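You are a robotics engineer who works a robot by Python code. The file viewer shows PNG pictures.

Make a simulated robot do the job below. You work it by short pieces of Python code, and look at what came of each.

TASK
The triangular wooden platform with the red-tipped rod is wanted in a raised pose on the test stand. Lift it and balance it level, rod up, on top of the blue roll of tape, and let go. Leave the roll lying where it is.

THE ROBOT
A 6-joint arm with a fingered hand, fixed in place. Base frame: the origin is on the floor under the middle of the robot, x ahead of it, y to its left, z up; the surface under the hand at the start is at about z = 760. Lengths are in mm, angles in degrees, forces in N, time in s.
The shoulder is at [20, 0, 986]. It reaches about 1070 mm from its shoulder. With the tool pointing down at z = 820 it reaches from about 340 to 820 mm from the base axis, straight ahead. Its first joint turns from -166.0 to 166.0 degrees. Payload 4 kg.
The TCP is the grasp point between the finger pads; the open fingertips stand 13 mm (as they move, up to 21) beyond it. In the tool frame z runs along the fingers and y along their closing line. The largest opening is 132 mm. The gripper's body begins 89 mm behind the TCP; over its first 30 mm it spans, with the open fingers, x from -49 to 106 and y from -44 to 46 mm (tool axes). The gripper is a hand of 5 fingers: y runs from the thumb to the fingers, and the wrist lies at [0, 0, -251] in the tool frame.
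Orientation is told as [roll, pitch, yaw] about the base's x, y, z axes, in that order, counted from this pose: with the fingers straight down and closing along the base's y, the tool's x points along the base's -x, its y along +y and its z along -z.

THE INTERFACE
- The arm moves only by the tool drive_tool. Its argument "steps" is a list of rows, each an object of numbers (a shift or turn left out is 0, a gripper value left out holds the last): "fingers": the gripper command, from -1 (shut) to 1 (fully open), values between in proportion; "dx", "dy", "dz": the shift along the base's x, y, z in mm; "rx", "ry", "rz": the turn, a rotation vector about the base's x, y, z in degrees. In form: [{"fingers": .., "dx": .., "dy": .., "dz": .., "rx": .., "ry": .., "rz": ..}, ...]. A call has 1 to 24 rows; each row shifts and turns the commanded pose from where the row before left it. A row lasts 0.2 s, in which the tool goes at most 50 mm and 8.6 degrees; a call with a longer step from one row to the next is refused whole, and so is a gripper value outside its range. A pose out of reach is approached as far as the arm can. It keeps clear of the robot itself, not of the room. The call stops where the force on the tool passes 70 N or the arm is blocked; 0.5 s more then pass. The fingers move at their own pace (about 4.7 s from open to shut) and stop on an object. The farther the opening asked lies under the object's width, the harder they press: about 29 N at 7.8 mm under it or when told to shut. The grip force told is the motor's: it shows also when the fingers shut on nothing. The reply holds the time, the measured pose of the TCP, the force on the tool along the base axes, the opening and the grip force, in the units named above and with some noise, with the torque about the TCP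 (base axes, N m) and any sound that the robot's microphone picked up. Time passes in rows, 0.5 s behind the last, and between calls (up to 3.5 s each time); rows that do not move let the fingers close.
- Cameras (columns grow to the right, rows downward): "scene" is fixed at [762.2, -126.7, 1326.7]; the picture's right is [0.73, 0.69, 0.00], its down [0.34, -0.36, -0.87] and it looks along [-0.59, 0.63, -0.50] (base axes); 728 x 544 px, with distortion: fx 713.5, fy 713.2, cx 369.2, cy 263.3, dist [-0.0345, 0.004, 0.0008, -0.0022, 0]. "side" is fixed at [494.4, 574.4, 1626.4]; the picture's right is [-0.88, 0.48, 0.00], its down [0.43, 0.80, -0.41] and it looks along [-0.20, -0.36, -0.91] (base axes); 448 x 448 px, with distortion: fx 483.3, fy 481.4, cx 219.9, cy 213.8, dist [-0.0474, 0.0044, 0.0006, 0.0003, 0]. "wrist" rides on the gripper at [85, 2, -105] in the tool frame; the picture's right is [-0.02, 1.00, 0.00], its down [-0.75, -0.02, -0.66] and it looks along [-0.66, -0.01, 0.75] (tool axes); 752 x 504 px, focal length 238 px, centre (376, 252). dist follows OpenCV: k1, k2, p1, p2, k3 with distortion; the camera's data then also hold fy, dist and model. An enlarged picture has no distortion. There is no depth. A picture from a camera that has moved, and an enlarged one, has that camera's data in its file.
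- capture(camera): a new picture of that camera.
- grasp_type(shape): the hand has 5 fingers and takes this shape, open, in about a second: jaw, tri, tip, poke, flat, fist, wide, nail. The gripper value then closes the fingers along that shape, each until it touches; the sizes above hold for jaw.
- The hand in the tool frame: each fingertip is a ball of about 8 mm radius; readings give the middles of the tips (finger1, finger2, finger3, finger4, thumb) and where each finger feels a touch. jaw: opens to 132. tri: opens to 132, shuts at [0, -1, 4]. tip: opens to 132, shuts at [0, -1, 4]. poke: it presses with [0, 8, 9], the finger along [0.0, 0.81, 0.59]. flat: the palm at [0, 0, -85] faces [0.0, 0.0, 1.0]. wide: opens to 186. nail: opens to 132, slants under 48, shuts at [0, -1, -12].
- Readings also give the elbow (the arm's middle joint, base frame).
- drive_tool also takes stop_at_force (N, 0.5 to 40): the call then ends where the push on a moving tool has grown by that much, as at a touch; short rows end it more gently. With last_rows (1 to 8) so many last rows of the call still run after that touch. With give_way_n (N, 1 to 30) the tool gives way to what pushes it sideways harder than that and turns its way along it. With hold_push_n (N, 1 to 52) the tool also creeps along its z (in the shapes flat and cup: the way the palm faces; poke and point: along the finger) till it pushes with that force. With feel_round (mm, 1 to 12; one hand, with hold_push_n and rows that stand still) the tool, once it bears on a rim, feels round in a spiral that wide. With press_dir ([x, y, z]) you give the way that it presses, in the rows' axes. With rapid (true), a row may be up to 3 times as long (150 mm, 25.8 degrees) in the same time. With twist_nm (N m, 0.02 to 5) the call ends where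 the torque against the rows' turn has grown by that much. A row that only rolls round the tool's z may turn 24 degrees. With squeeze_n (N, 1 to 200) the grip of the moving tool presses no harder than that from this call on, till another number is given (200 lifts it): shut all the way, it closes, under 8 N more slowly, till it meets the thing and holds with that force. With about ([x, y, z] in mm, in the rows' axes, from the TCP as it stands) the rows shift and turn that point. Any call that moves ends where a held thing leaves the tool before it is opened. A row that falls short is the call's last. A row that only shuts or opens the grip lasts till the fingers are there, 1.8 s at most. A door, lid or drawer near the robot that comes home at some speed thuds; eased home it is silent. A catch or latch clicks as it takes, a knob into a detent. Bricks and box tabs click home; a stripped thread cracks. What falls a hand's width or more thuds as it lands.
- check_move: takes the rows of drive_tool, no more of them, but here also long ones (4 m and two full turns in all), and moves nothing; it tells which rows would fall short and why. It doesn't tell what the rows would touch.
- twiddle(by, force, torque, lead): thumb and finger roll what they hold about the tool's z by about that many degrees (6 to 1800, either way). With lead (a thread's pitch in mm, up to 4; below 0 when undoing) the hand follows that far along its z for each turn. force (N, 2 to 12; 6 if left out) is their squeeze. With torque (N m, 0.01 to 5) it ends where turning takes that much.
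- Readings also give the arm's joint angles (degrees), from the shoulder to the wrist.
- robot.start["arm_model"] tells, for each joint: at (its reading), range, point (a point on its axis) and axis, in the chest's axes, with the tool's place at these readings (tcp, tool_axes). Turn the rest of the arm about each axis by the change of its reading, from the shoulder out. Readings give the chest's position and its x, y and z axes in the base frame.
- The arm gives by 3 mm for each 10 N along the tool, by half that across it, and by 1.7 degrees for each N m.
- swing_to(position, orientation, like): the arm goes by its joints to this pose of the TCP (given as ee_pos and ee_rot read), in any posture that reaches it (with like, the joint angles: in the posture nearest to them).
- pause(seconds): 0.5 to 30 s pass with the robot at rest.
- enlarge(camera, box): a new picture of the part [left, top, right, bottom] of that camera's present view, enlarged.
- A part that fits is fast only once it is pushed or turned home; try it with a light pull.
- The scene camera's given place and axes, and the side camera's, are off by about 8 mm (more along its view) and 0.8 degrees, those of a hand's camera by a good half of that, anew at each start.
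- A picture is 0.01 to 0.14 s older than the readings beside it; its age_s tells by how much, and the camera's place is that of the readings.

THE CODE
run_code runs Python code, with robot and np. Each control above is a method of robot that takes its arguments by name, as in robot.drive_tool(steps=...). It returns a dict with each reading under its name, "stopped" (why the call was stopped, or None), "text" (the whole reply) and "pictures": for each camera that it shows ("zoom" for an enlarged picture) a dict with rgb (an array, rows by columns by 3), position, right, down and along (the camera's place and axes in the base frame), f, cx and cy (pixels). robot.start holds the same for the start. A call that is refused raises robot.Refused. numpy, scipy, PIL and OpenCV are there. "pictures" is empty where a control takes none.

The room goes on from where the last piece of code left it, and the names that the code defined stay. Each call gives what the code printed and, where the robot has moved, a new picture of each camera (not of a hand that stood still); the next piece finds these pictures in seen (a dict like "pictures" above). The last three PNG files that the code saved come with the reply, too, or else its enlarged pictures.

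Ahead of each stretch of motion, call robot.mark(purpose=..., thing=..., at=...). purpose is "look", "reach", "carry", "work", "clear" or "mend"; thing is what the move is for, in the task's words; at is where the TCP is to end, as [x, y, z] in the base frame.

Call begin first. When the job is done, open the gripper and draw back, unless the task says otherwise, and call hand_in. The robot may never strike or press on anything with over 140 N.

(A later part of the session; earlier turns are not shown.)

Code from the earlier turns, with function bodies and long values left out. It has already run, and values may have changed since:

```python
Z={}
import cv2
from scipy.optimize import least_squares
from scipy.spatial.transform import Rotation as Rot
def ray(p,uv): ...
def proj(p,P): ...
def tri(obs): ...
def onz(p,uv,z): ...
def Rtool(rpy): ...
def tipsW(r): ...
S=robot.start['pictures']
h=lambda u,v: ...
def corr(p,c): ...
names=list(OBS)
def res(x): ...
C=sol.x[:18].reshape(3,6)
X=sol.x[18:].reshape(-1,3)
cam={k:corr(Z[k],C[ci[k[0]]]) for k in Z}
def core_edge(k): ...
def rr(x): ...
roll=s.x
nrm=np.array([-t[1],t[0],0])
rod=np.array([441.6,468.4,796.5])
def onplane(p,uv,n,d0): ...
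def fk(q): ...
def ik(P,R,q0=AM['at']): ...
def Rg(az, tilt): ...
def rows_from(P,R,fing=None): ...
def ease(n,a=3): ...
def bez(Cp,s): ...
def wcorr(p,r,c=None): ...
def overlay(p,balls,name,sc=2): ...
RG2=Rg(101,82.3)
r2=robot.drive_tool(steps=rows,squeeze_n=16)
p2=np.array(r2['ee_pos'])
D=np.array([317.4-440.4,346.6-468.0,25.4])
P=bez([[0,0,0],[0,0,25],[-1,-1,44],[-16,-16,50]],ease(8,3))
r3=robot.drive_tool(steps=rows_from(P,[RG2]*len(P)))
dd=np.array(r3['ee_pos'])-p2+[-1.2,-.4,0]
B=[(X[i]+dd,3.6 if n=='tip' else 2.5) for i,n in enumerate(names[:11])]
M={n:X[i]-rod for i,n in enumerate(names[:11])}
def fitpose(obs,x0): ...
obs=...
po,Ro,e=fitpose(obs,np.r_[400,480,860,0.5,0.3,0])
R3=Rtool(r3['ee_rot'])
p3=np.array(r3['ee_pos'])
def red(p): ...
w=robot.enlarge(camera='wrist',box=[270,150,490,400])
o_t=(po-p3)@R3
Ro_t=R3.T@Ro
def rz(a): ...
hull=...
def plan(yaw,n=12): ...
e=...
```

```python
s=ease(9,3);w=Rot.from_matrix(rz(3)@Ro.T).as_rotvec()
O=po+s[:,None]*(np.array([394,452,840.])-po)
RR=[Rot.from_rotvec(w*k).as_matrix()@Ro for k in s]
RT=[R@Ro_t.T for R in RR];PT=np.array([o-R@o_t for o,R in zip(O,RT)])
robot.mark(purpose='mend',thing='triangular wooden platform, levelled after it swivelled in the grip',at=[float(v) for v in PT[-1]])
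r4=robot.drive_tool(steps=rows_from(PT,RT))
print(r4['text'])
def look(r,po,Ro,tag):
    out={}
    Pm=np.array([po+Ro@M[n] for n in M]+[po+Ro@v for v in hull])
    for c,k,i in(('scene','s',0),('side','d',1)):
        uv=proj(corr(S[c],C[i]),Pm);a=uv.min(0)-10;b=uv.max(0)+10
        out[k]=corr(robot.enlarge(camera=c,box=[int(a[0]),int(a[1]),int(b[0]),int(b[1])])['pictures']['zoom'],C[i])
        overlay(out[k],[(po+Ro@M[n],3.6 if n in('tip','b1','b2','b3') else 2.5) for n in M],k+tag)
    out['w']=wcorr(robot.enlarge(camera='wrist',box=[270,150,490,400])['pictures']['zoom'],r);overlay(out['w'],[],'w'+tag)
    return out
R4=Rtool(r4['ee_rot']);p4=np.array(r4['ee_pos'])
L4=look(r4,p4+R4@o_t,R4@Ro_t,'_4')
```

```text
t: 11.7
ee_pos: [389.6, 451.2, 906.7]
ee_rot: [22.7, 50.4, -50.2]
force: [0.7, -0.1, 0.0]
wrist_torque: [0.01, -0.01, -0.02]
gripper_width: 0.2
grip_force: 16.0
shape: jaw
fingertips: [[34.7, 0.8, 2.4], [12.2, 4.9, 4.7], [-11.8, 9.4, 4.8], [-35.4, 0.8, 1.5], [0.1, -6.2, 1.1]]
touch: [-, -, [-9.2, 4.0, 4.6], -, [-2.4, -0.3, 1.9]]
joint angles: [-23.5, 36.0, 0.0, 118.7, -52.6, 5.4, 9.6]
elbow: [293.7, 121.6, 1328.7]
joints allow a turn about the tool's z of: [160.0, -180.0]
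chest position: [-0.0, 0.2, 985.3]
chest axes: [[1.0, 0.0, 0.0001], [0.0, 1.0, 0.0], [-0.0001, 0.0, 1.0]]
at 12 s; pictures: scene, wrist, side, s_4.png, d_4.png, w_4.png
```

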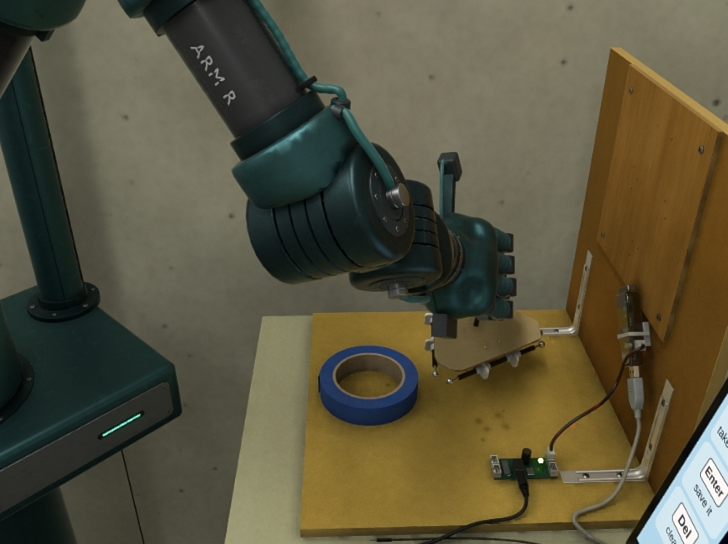

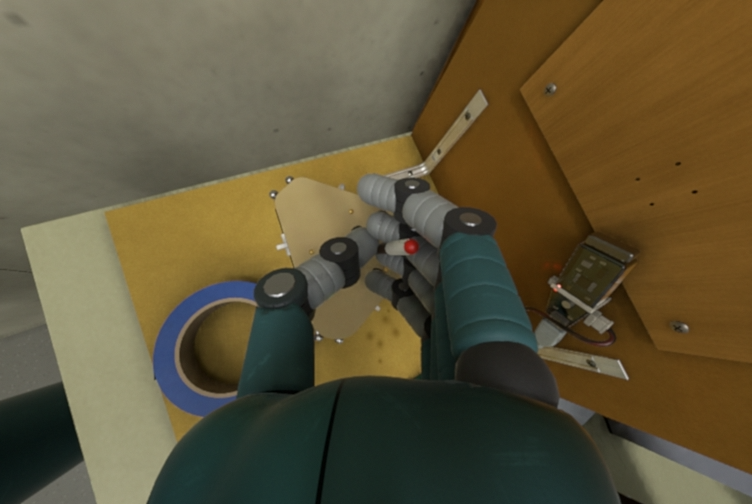

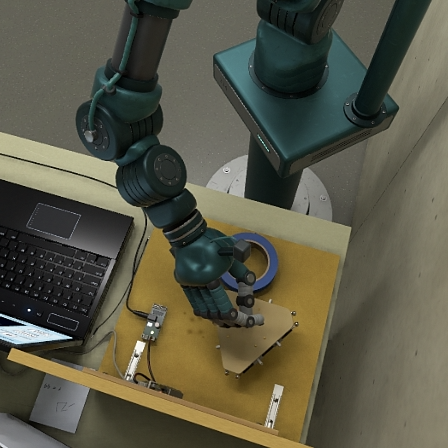

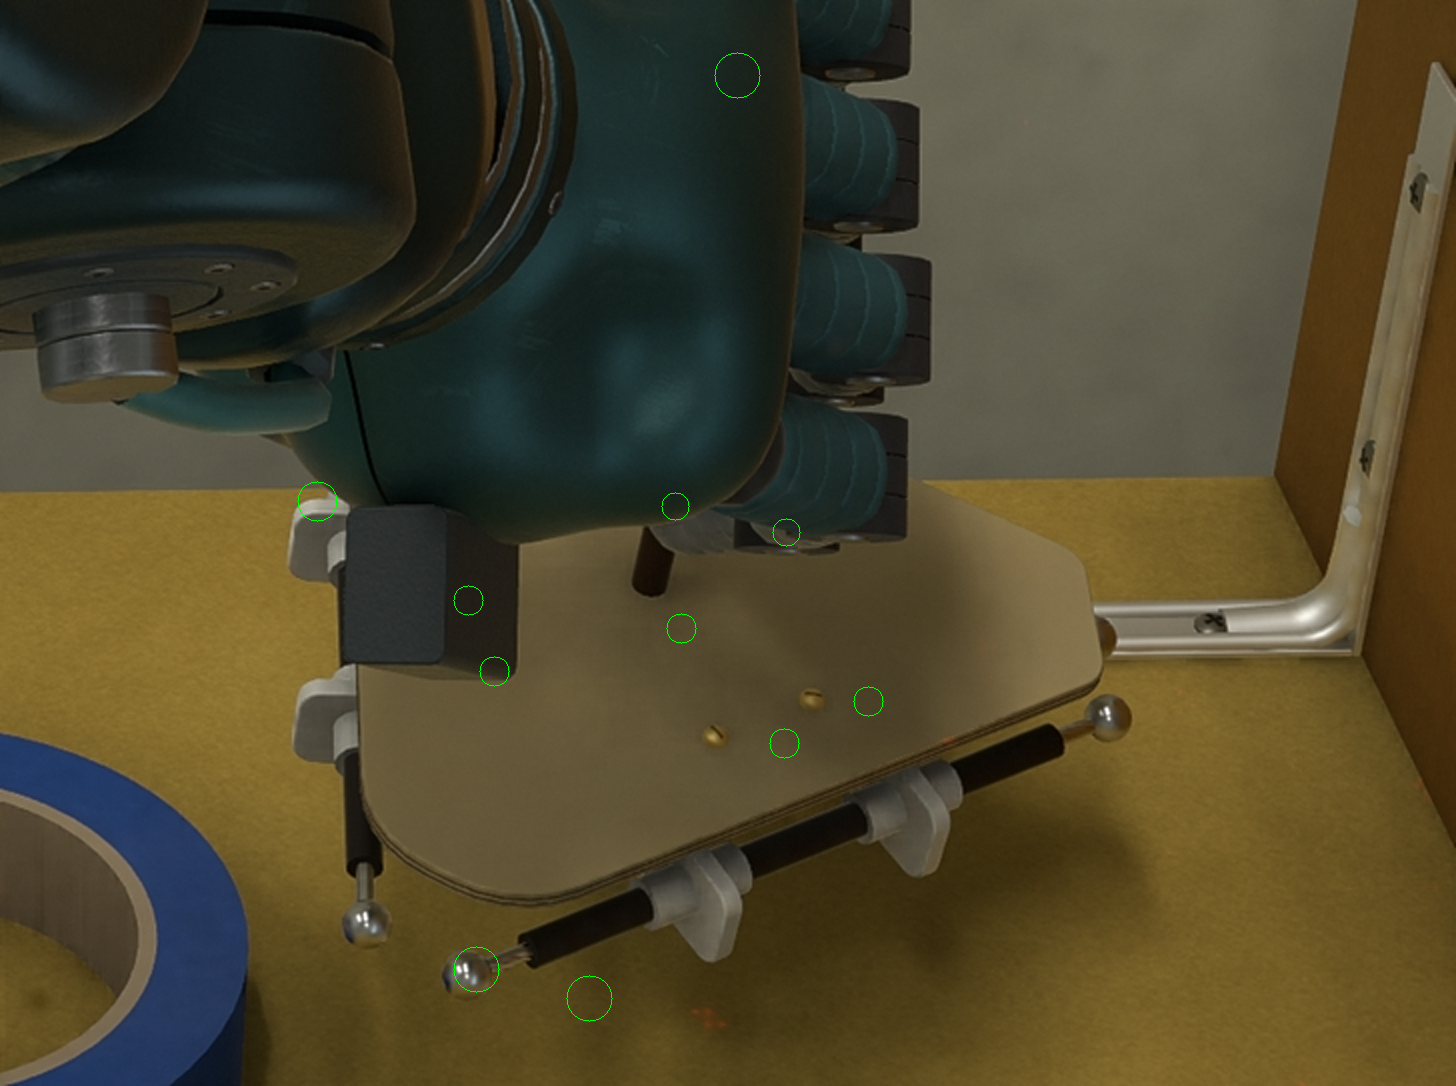

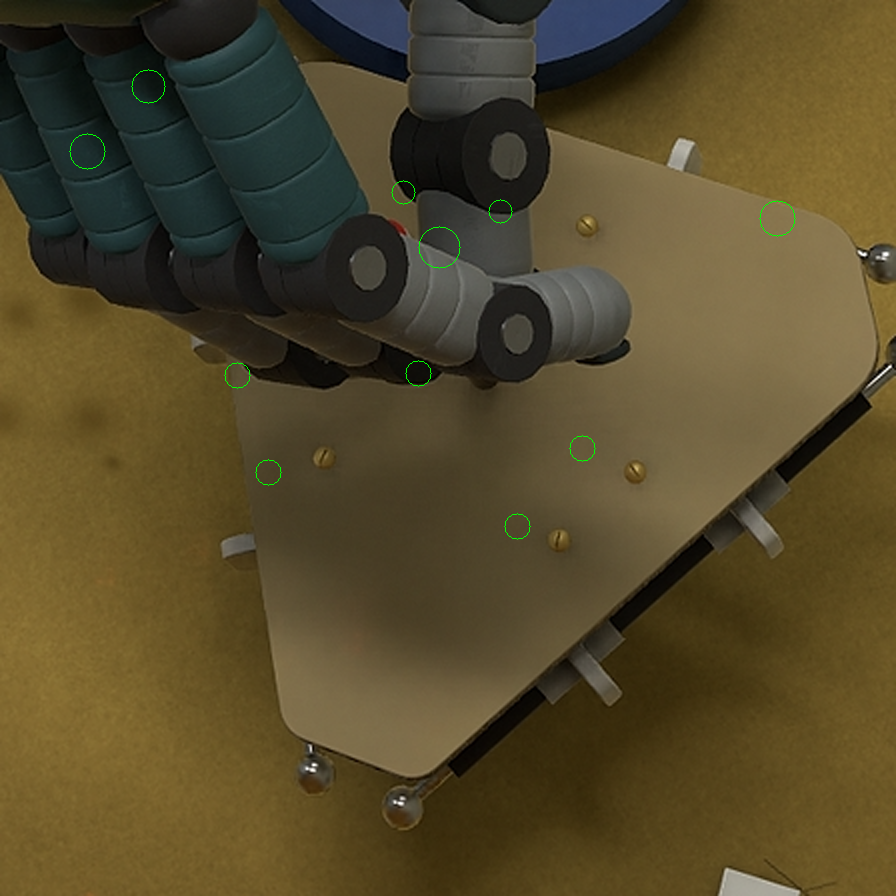

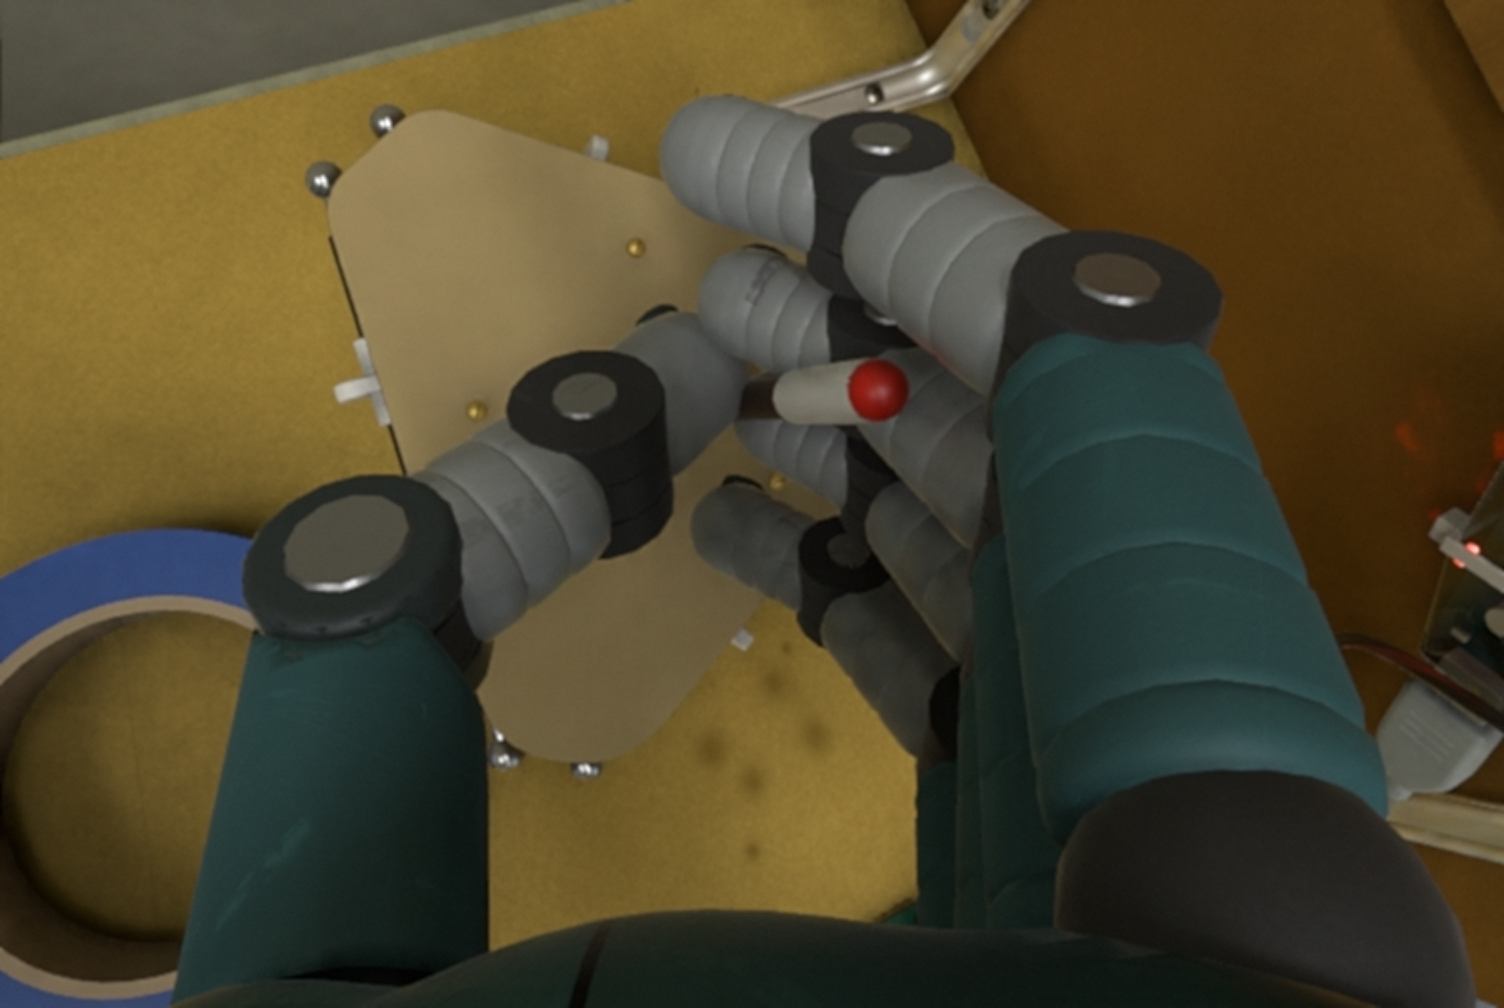

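```python
M['b4']=rz(-120)@M['b1'];M['b5']=rz(120)@M['b2'];M['b6']=rz(120)@M['b1']
print(M['b3'],rz(-120)@M['b2'])
def mk(L,s={},d={},w={}):
    return [(L['s'],n,h(*uv),1) for n,uv in s.items()]+[(L['d'],n,h(*uv),1) for n,uv in d.items()]+[(L['w'],n,h(*uv),.05) for n,uv in w.items()]
obs=mk(L4,s=dict(C=(714,736),D=(812,698),b1=(366,925),b2=(467,974),b6=(1108,718)),d=dict(A=(587,225),D=(324,457),E=(559,540),F=(635,471),b3=(883,262),b5=(403,807),b6=(315,774)),w=dict(tip=(878,390),F=(636,247),A=(477,410),b3=(323,179),b4=(387,122),b1=(505,755)))
po4,Ro4,e=fitpose(obs,np.r_[390,455,840,0.1,0.1,0]);print(po4,Ro4[:,2],np.degrees(np.arccos(Ro4[2,2])),Rot.from_matrix(Ro4).as_rotvec(degrees=True),e)
def intool(r,po,Ro):
    R=Rtool(r['ee_rot']);p=np.array(r['ee_pos']);b=(po-p)@R;a=Ro[:,2]@R
    print('in tool: base',b,'axis',a)
    for n,c in zip('1234T',np.array(r['fingertips'])):
        al=(c-b)@a;v=b+al*a-c;print(n,'along',al.round(1),'dist',np.linalg.norm(v).round(1),v/np.linalg.norm(v))
intool(r3,po,Ro);intool(r4,po4,Ro4)
c=robot.capture(camera='wrist');print(c['text'])
w=robot.enlarge(camera='wrist',box=[270,150,490,400])['pictures']['zoom'];print(red(L4['w']),red(w))
```

```text
[-79.14   8.76 -14.61] [-79.26   9.02 -14.54]
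[382.28 457.89 840.69] [ 0.17 -0.1   0.98] 11.361575417099926 [ 5.57  9.91 -5.64] [ 0.27  0.43 -0.67  0.82  0.17 -0.57 -0.   -0.16  0.39 -0.3  -0.04 -0.18
  0.06  0.06  0.48 -0.1   0.4  -0.61  0.37 -0.44 -0.54  0.65 -0.49  0.43
 -0.23  0.03 -0.11  0.27 -0.05  0.23  0.02  0.33  0.    0.32  0.03  0.23]
in tool: base [-51.9  -12.63  38.  ] axis [ 0.77  0.25 -0.59]
1 along 91.0 dist 25.9 [-0.64  0.35 -0.69]
2 along 74.0 dist 12.5 [-0.6  -0.03 -0.8 ]
3 along 55.1 dist 10.4 [ 0.28 -0.96 -0.03]
4 along 37.5 dist 19.5 [ 0.63 -0.21  0.74]
T along 63.3 dist 9.8 [-0.33  0.94 -0.03]
in tool: base [-44.6  -20.4   45.28] axis [ 0.64  0.35 -0.69]
1 along 87.3 dist 30.8 [-0.77  0.31 -0.55]
2 along 72.9 dist 14.1 [-0.74  0.03 -0.67]
3 along 59.2 dist 10.1 [ 0.48 -0.88 -0.01]
4 along 43.4 dist 23.9 [ 0.77 -0.25  0.59]
T along 63.8 dist 9.3 [-0.45  0.89  0.05]
taken
(array([434.14, 194.78]), np.int32(300)) (array([433.24, 194.47]), np.int32(208))
at 12 s; pictures: 042_zoom.png
```

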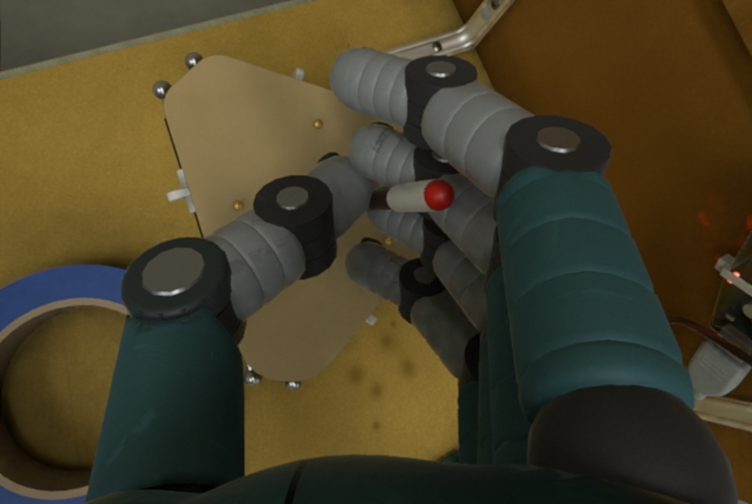

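```python
o_t=(po4-p4)@R4; Ro_t=R4.T@Ro4
n=11;s=ease(n,4);sr=np.r_[ease(6,3),np.ones(n-6)]
w=Rot.from_matrix(rz(-3)@Ro4.T).as_rotvec()
end=np.array([318.4,346.6,797.4+24.5+14])
O=bez([po4,po4+[-20,-35,3],end+[20,35,6],end],s)
RR=[Rot.from_rotvec(w*k).as_matrix()@Ro4 for k in sr]
RT=[R@Ro_t.T for R in RR];PT=np.array([o-R@o_t for o,R in zip(O,RT)])
rows=rows_from(PT,RT)
print(ik(PT[-1],RT[-1],r4['joint angles']))
ck=robot.check_move(steps=rows+[dict(dz=-16)])['text'];print(ck)
assert ck.startswith('every row is in reach')
robot.mark(purpose='carry',thing='triangular wooden platform onto the blue roll of tape',at=[float(v) for v in PT[-1]-[0,0,14]])
r5=robot.drive_tool(steps=rows)
print(r5['text'])
R5=Rtool(r5['ee_rot']);p5=np.array(r5['ee_pos'])
L5=look(r5,p5+R5@o_t,R5@Ro_t,'_5')
```

```text
(array([-17.9 ,  24.18,   0.  , 140.21, -45.6 ,   2.78, -10.11]), np.float64(6.342242855096336e-05))
every row is in reach
fingertips at the last pose, as now bent (base frame): [[296.0, 367.0, 906.0], [311.0, 357.0, 891.0], [328.0, 347.0, 877.0], [334.0, 329.0, 862.0], [309.0, 344.0, 882.0]]
t: 14.3
ee_pos: [314.2, 344.6, 900.7]
ee_rot: [27.3, 39.7, -44.3]
force: [-0.3, -0.8, -1.5]
wrist_torque: [0.01, 0.02, -0.02]
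gripper_width: 0.2
grip_force: 16.2
shape: jaw
fingertips: [[35.1, -0.5, 3.6], [12.2, 4.9, 4.7], [-11.6, 8.2, 4.9], [-35.4, 0.8, 1.5], [-0.7, -6.4, 2.2]]
touch: [-, [11.3, 16.2, -15.7], [-9.4, 4.0, 4.6], -, [-1.4, -0.2, 1.4]]
joint angles: [-17.6, 24.5, 0.0, 140.5, -45.9, 2.5, -10.6]
elbow: [232.1, 69.5, 1380.4]
joints allow a turn about the tool's z of: [180.0, -160.0]
chest position: [0.1, 0.2, 985.3]
chest axes: [[1.0, 0.0, 0.0], [0.0, 1.0, 0.0], [0.0, 0.0, 1.0]]
at 14 s; pictures: scene, wrist, side, s_5.png, d_5.png, w_5.png
```

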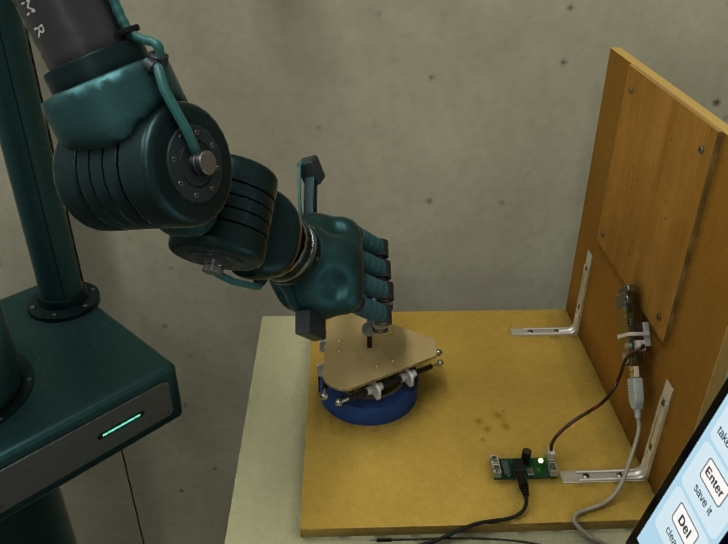

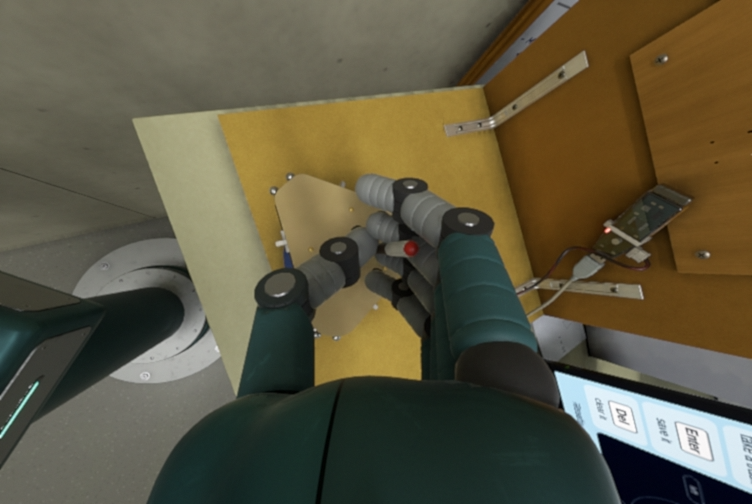

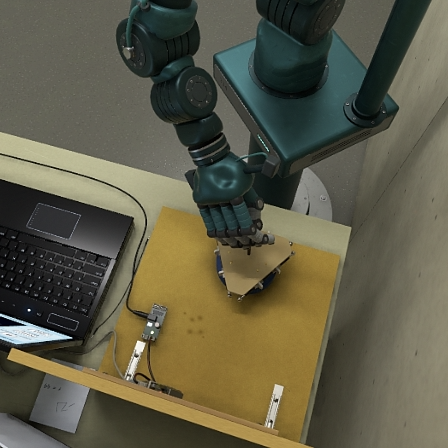

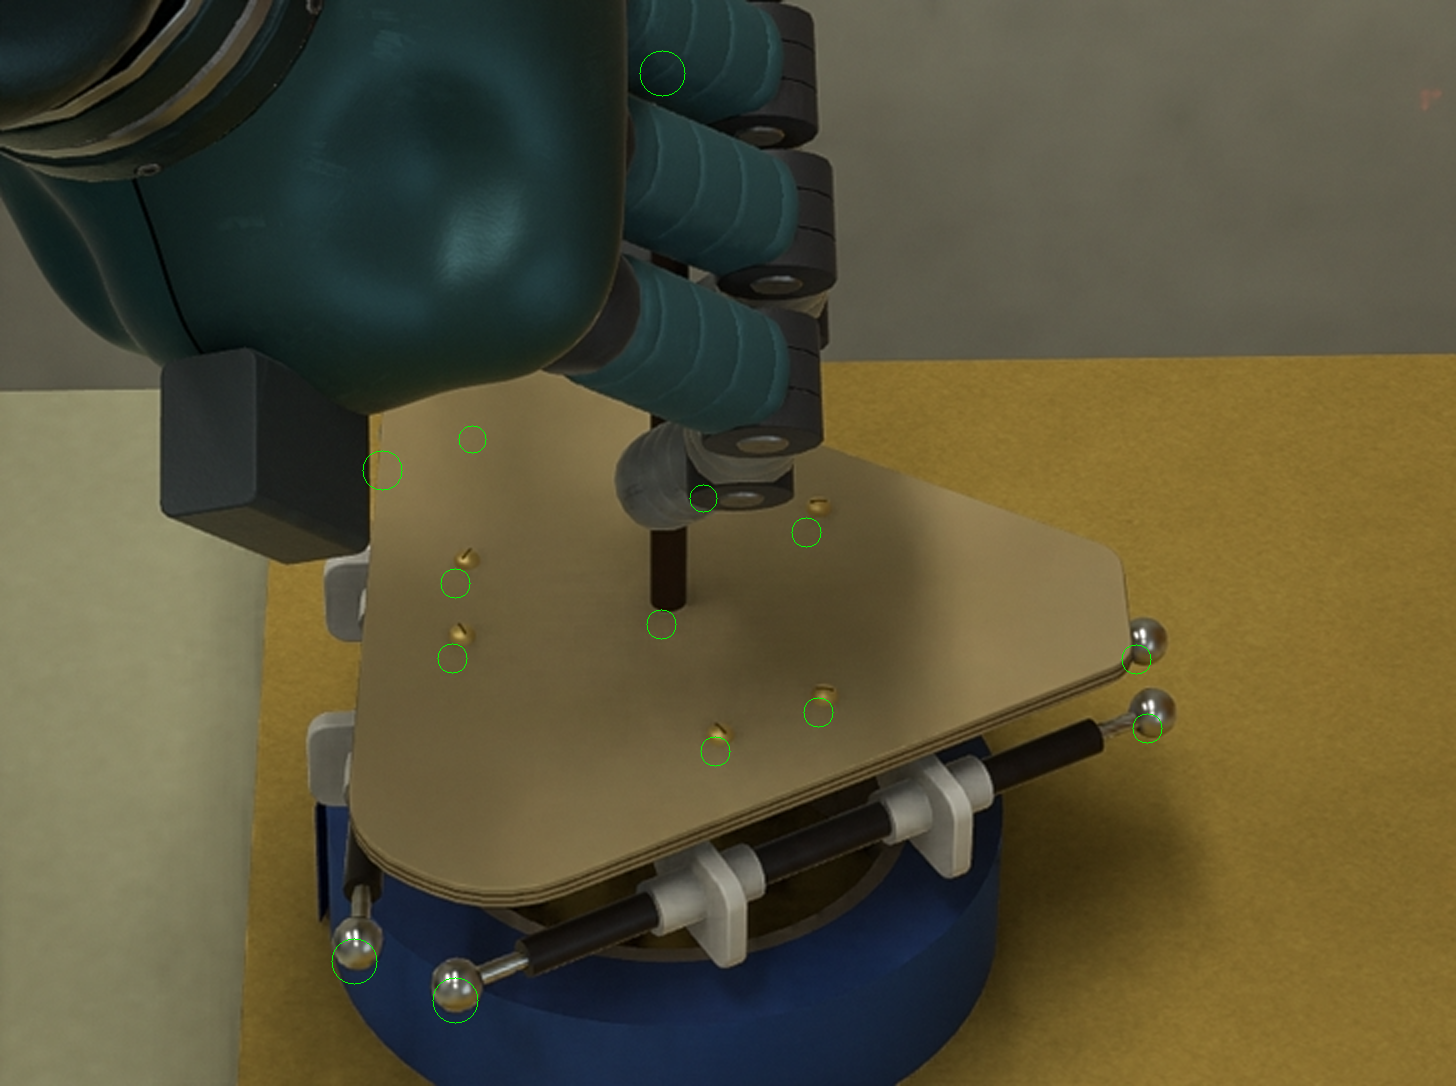

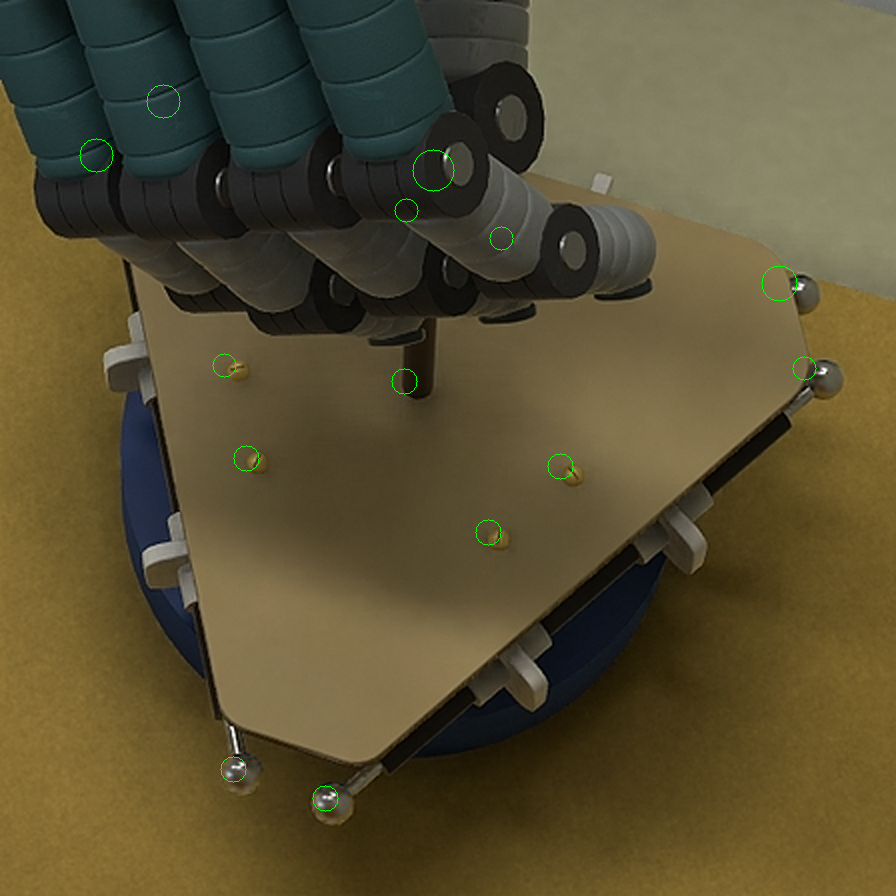

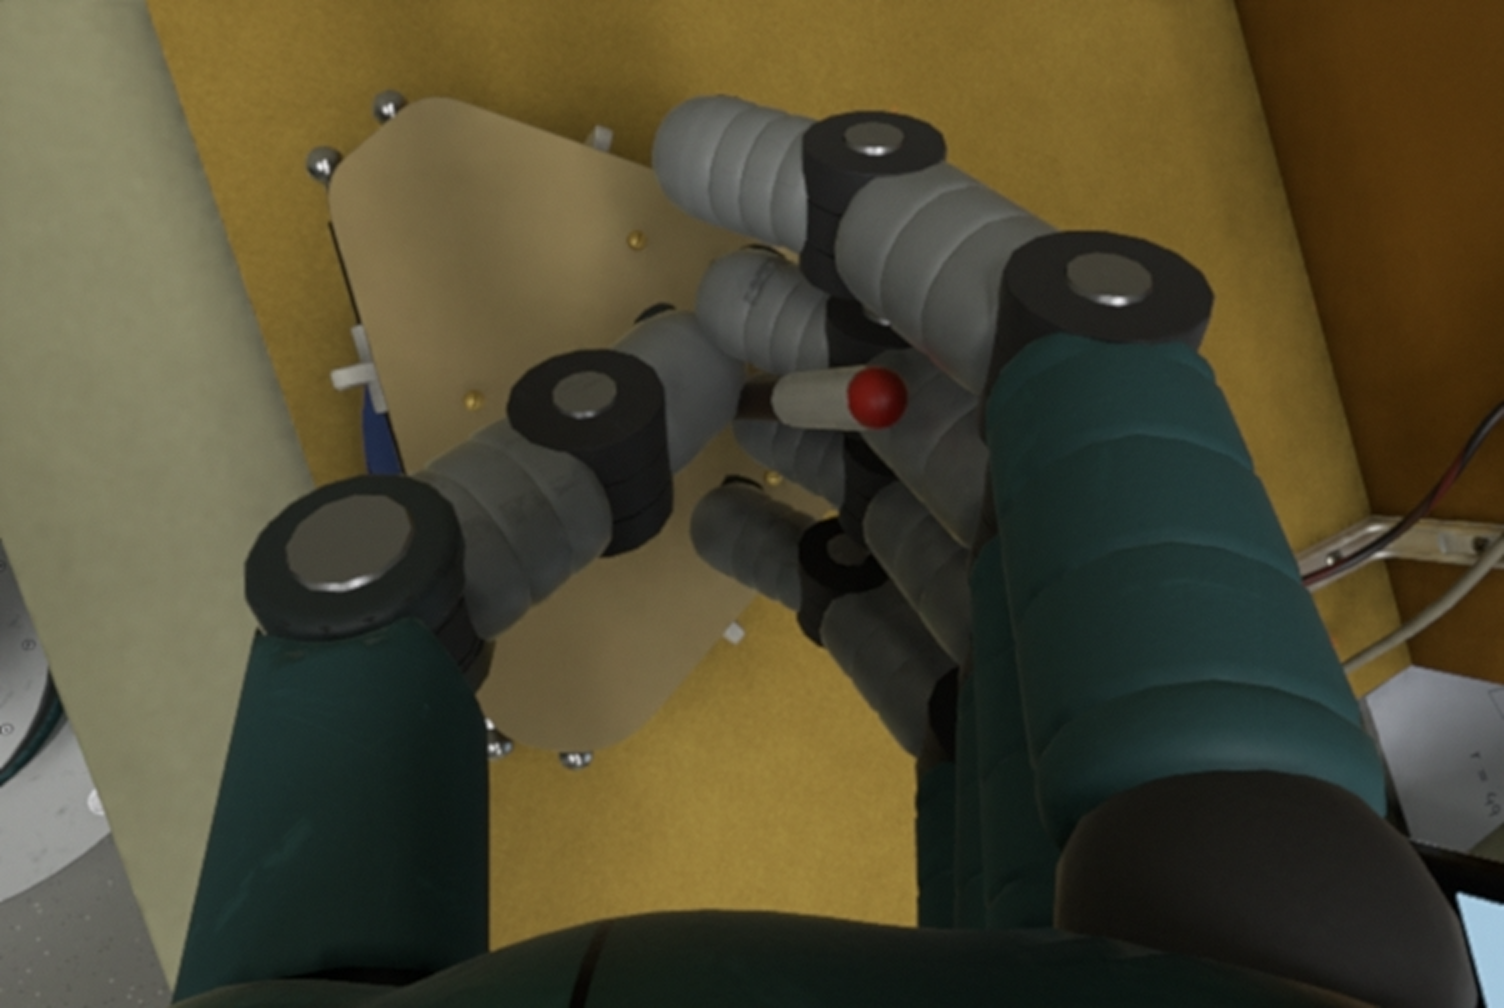

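```python
obs=mk(L5,s=dict(A=(467,558),B=(460,633),C=(719,733),D=(824,693),E=(818,505),b1=(357,941),b2=(456,984),b6=(1152,712),b5=(1144,640)),d=dict(C=(237,369),D=(256,462),E=(499,538),F=(572,475),b3=(800,293),b4=(824,379),b5=(333,804),b6=(241,773)),w=dict(tip=(877,397),F=(636,240),A=(473,400),b3=(323,163),b4=(390,106)))
po5,Ro5,e=fitpose(obs,np.r_[317,347,836,0.,0.,0]);print(po5,Ro5[:,2],np.degrees(np.arccos(Ro5[2,2])),Rot.from_matrix(Ro5).as_rotvec(degrees=True),e)
intool(r5,po5,Ro5)
# foot profile from the start picture
u=(M['C']+M['D'])*[1,1,0];u/=np.linalg.norm(u);v=np.array([-u[1],u[0],0]);print(u)
f0=onz(cam['s5'],h(712,812),772);print((f0-rod)@u,(f0-rod)@v)
for uv in[(632,757),(670,785),(700,807),(712,812),(728,800),(738,750),(742,705),(725,675),(660,612)]:
    Pq=onplane(cam['s5'],h(*uv),v,f0@v)-rod;print(uv,(Pq@u).round(1),Pq[2].round(1))
```

```text
[316.95 347.66 836.59] [ 0.03 -0.03  1.  ] 2.2981948453592995 [ 1.65  1.6  -4.16] [-1.33 -0.72 -0.    0.34  0.01  0.41 -0.32  0.84 -0.71  1.19 -0.64 -0.01
 -0.54 -1.    0.91 -0.72  0.77 -0.85 -0.23  0.6   0.09  0.39 -0.44  0.77
  0.25 -0.58  0.09 -0.24  0.04 -0.44 -0.61  0.56 -0.11  1.08 -0.19  0.16
 -0.13  0.11 -0.1   0.09 -0.07  0.13 -0.11  0.13]
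in tool: base [-40.82 -19.03  45.81] axis [ 0.61  0.36 -0.71]
1 along 82.7 dist 32.5 [-0.79  0.35 -0.5 ]
2 along 69.9 dist 13.5 [-0.78  0.1  -0.62]
3 along 56.5 dist 8.5 [ 0.6  -0.79  0.11]
4 along 41.8 dist 25.3 [ 0.79 -0.19  0.58]
T along 59.8 dist 9.9 [-0.39  0.91  0.14]
[ 0.97 -0.23  0.  ]
55.891421457992124 -21.43783803860065
(632, 757) 45.9 -25.5
(670, 785) 50.7 -25.2
(700, 807) 54.5 -25.0
(712, 812) 55.9 -24.5
(728, 800) 57.4 -21.8
(738, 750) 57.6 -15.7
(742, 705) 57.2 -10.6
(725, 675) 54.8 -8.8
(660, 612) 46.4 -7.6
at 14 s; pictures: none, as the robot has not moved
```

```python
o_t=(po5-p5)@R5; Ro_t=R5.T@Ro5
w=np.cross(Ro5[:,2],[0,0,1.])
zs=np.array([0,2,6,10,12.5,14,15,15.8]);k=np.array([0,.2,.6,.9,1,1,1,1])
O=np.array([np.r_[po5[:2]+kk*(roll[:2]-po5[:2]),po5[2]-z] for z,kk in zip(zs,k)])
RR=[Rot.from_rotvec(w*kk).as_matrix()@Ro5 for kk in k]
RT=[R@Ro_t.T for R in RR];PT=np.array([o-R@o_t for o,R in zip(O,RT)])
robot.mark(purpose='carry',thing='triangular wooden platform onto the blue roll of tape',at=[float(v) for v in PT[-1]])
r6=robot.drive_tool(steps=rows_from(PT,RT),stop_at_force=3.5)
print(r6['text'],PT[-1])
R6=Rtool(r6['ee_rot']);p6=np.array(r6['ee_pos'])
L6=look(r6,np.r_[roll[:2],821.9],rz(-4.2),'_6')
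```

```text
t: 16.4
ee_pos: [314.2, 347.7, 886.4]
ee_rot: [27.3, 37.5, -44.3]
force: [0.9, -1.1, 1.1]
wrist_torque: [-0.06, -0.02, -0.01]
gripper_width: 0.2
grip_force: 16.0
shape: jaw
fingertips: [[35.1, -0.5, 3.6], [12.6, 2.2, 4.4], [-11.6, 8.2, 4.9], [-35.5, 0.4, 1.4], [0.3, -6.9, 2.3]]
touch: [-, [10.9, 14.8, -15.9], [-8.7, 3.1, 4.7], -, [-2.1, 0.6, 2.2]]
joint angles: [-19.2, 25.4, 0.0, 141.1, -43.5, 0.0, -11.7]
elbow: [241.3, 78.3, 1377.5]
joints allow a turn about the tool's z of: [180.0, -160.0]
chest position: [0.1, 0.2, 985.3]
chest axes: [[1.0, 0.0, 0.0], [0.0, 1.0, 0.0], [0.0, 0.0, 1.0]]
stopped in row 7: the force on the tool changed by as much as was asked; the commanded pose now lies on the row's line, as far along as the tool got [312.96 345.41 884.87]
at 16 s; pictures: scene, wrist, side, s_6.png, d_6.png, w_6.png
```

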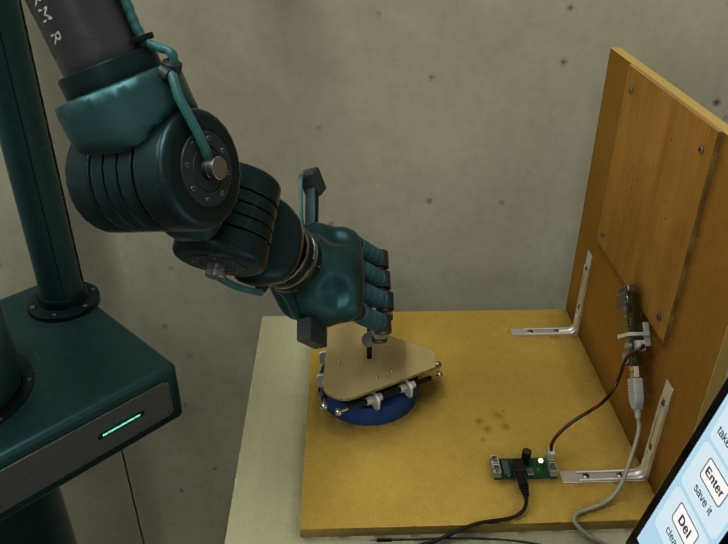

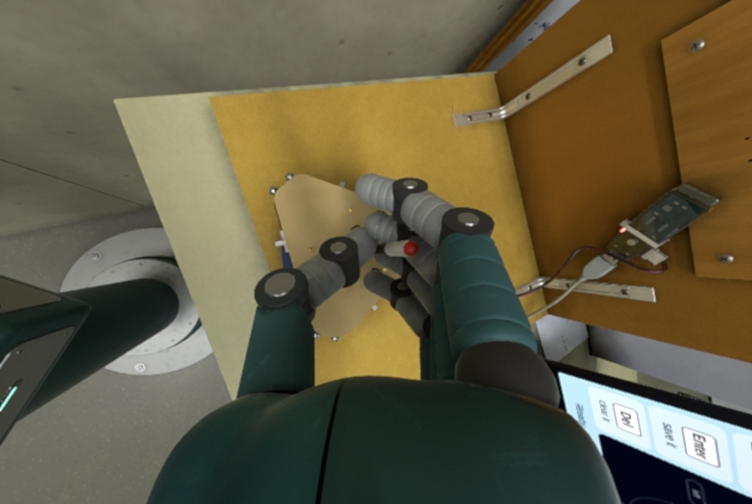

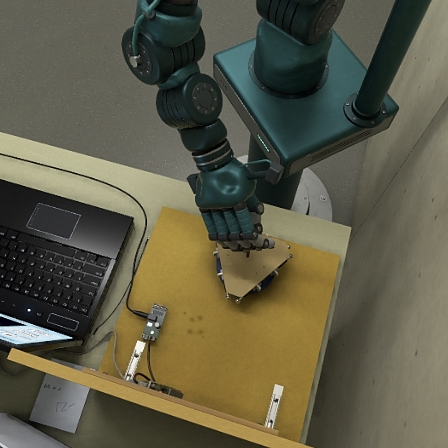

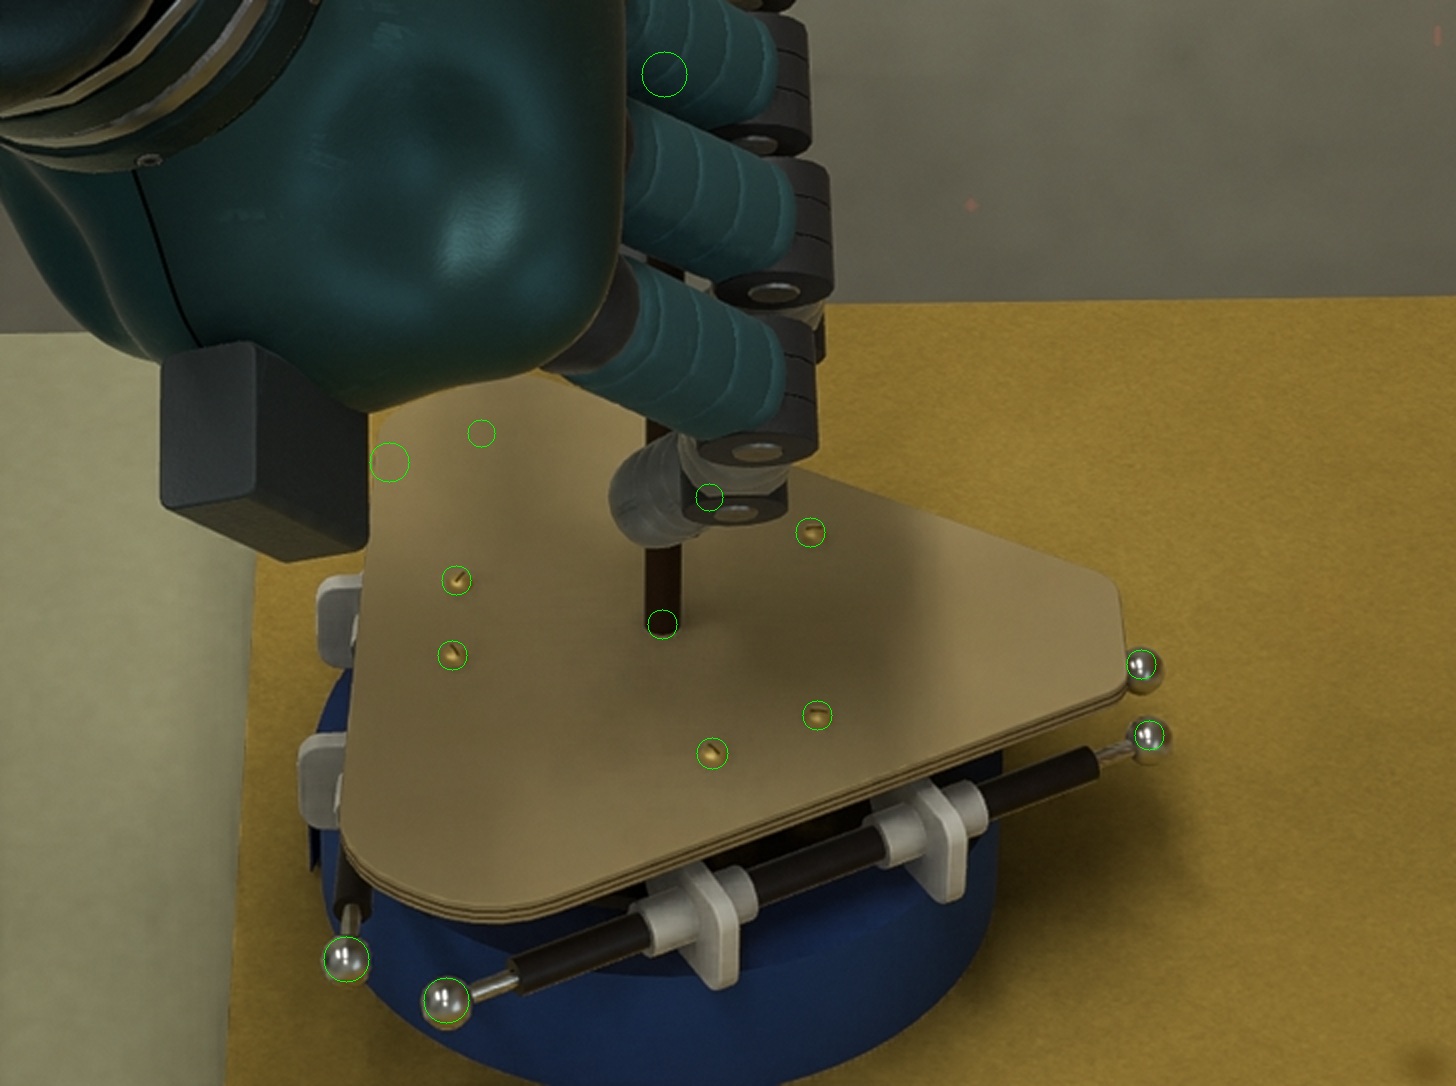

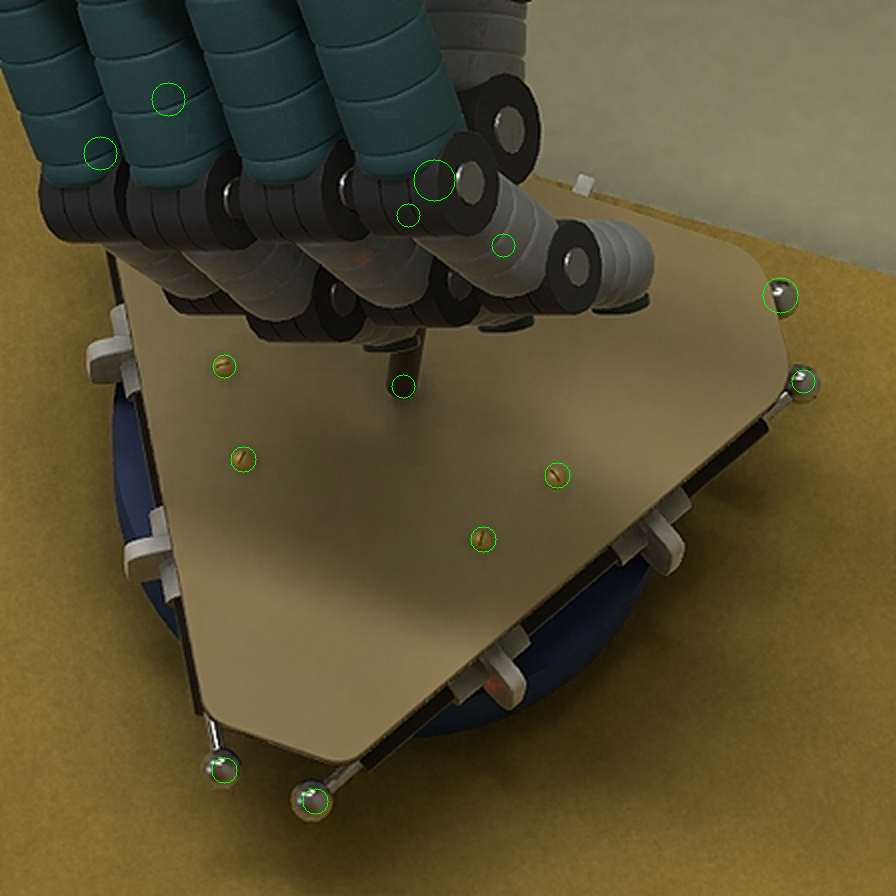

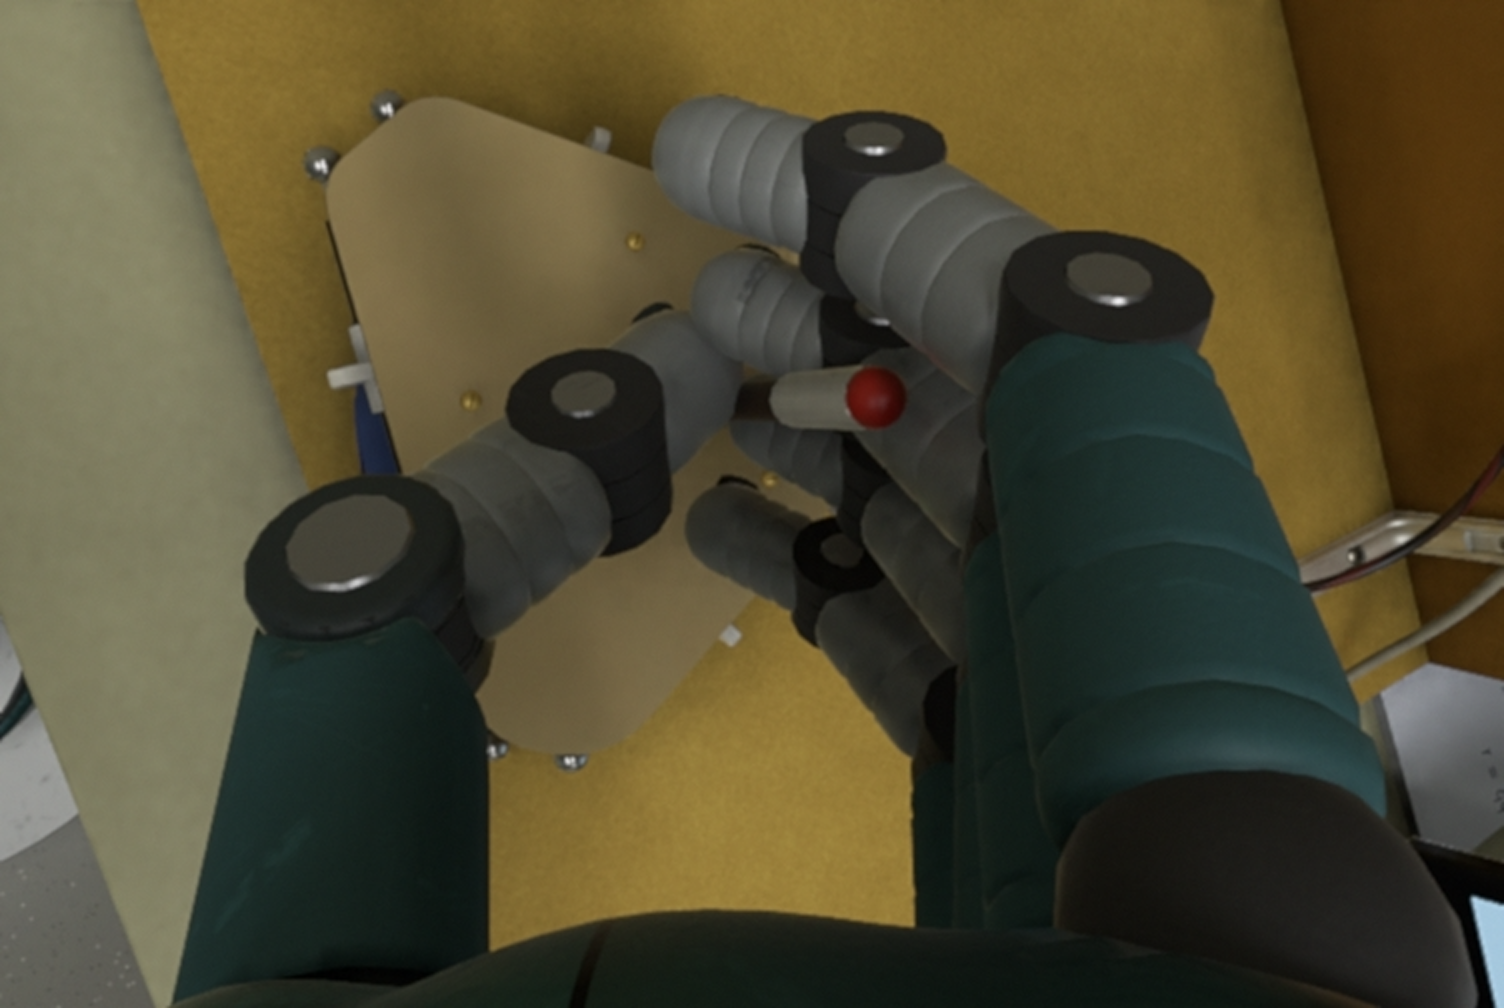

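```python
P=bez([p6,p6+[0,-18,45],p6+[4,-35,95],p6+[30,-45,135]],ease(10,3))
q=r6['joint angles']
segs=[([x,42,5],[x,52,-17]) for x in(35,12,-12,-35)]+[([x,52,-17],[x,52,-51]) for x in(35,12,-12,-35)]+[([0,-44,3],[0,-50,-18]),([0,-50,-18],[0,-55,-48])]
Hh=np.concatenate([np.linspace(a,b,6) for a,b in segs]);RodP=np.linspace([*roll[:2],822],[*roll[:2],926],40)
for p in P:
    q,e=ik(p,R6,q);print(p.round(),q.round(),round(e,1),(np.linalg.norm((Hh@R6.T+p)[:,None]-RodP,axis=2).min()-13.6).round())
rows_out=rows_from(P,[R6]*len(P))
print(robot.check_move(steps=rows_out)['text'])
robot.mark(purpose='clear',thing='triangular wooden platform on the blue roll of tape',at=[float(v) for v in P[-1]])
r7=robot.drive_tool(steps=[dict(fingers=0.03),dict(fingers=0.03)])
print(r7['text'])
L7=look(r7,np.r_[roll[:2],821.9],rz(-4.2),'_7')
```

```text
[314. 348. 886.] [-19.  25.   0. 141. -44.   0. -12.] 0.0 23.0
[314. 346. 890.] [-19.  25.   0. 141. -44.   1. -11.] 0.0 23.0
[314. 343. 899.] [-18.  23.   0. 141. -44.   2. -11.] 0.0 21.0
[315. 336. 916.] [-17.  21.   0. 140. -44.   5.  -9.] 0.0 19.0
[317. 329. 936.] [-16.  18.   0. 140. -45.   8.  -8.] 0.0 27.0
[319. 322. 956.] [-15.  15.   0. 138. -46.  12.  -6.] 0.0 42.0
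[324. 316. 975.] [-13.  13.   0. 137. -47.  16.  -4.] 0.0 51.0
[330. 310. 994.] [-12.  12.   0. 135. -48.  19.  -2.] 0.0 64.0
[ 337.  306. 1010.] [-11.  11.   0. 133. -49.  22.   0.] 0.0 76.0
[ 342.  303. 1019.] [-10.  10.   0. 131. -50.  23.   1.] 0.0 83.0
[ 344.  303. 1021.] [-10.  10.   0. 131. -51.  24.   2.] 0.0 85.0
every row is in reach
fingertips at the last pose, as now bent (base frame): [[323.0, 323.0, 1041.0], [339.0, 312.0, 1028.0], [356.0, 302.0, 1014.0], [363.0, 283.0, 999.0], [337.0, 299.0, 1018.0]]
t: 18.9
ee_pos: [314.2, 347.7, 886.1]
ee_rot: [27.3, 37.5, -44.3]
force: [0.4, -0.4, -0.1]
mean force: [0.12, 0.2, 0.13]
wrist_torque: [-0.02, 0.0, -0.02]
gripper_width: 67.1
grip_force: 0.1
shape: jaw
fingertips: [[35.2, 42.0, 4.6], [11.2, 42.6, 4.6], [-11.6, 41.8, 4.9], [-34.6, 42.1, 5.9], [-0.5, -43.5, 3.3]]
joint angles: [-19.2, 25.4, 0.0, 141.1, -43.5, -0.1, -11.7]
elbow: [241.3, 78.3, 1377.5]
joints allow a turn about the tool's z of: [180.0, -160.0]
chest position: [0.1, 0.2, 985.3]
chest axes: [[1.0, 0.0, 0.0], [0.0, 1.0, 0.0], [0.0, 0.0, 1.0]]
at 19 s; pictures: scene, wrist, side, s_7.png, d_7.png, w_7.png
```

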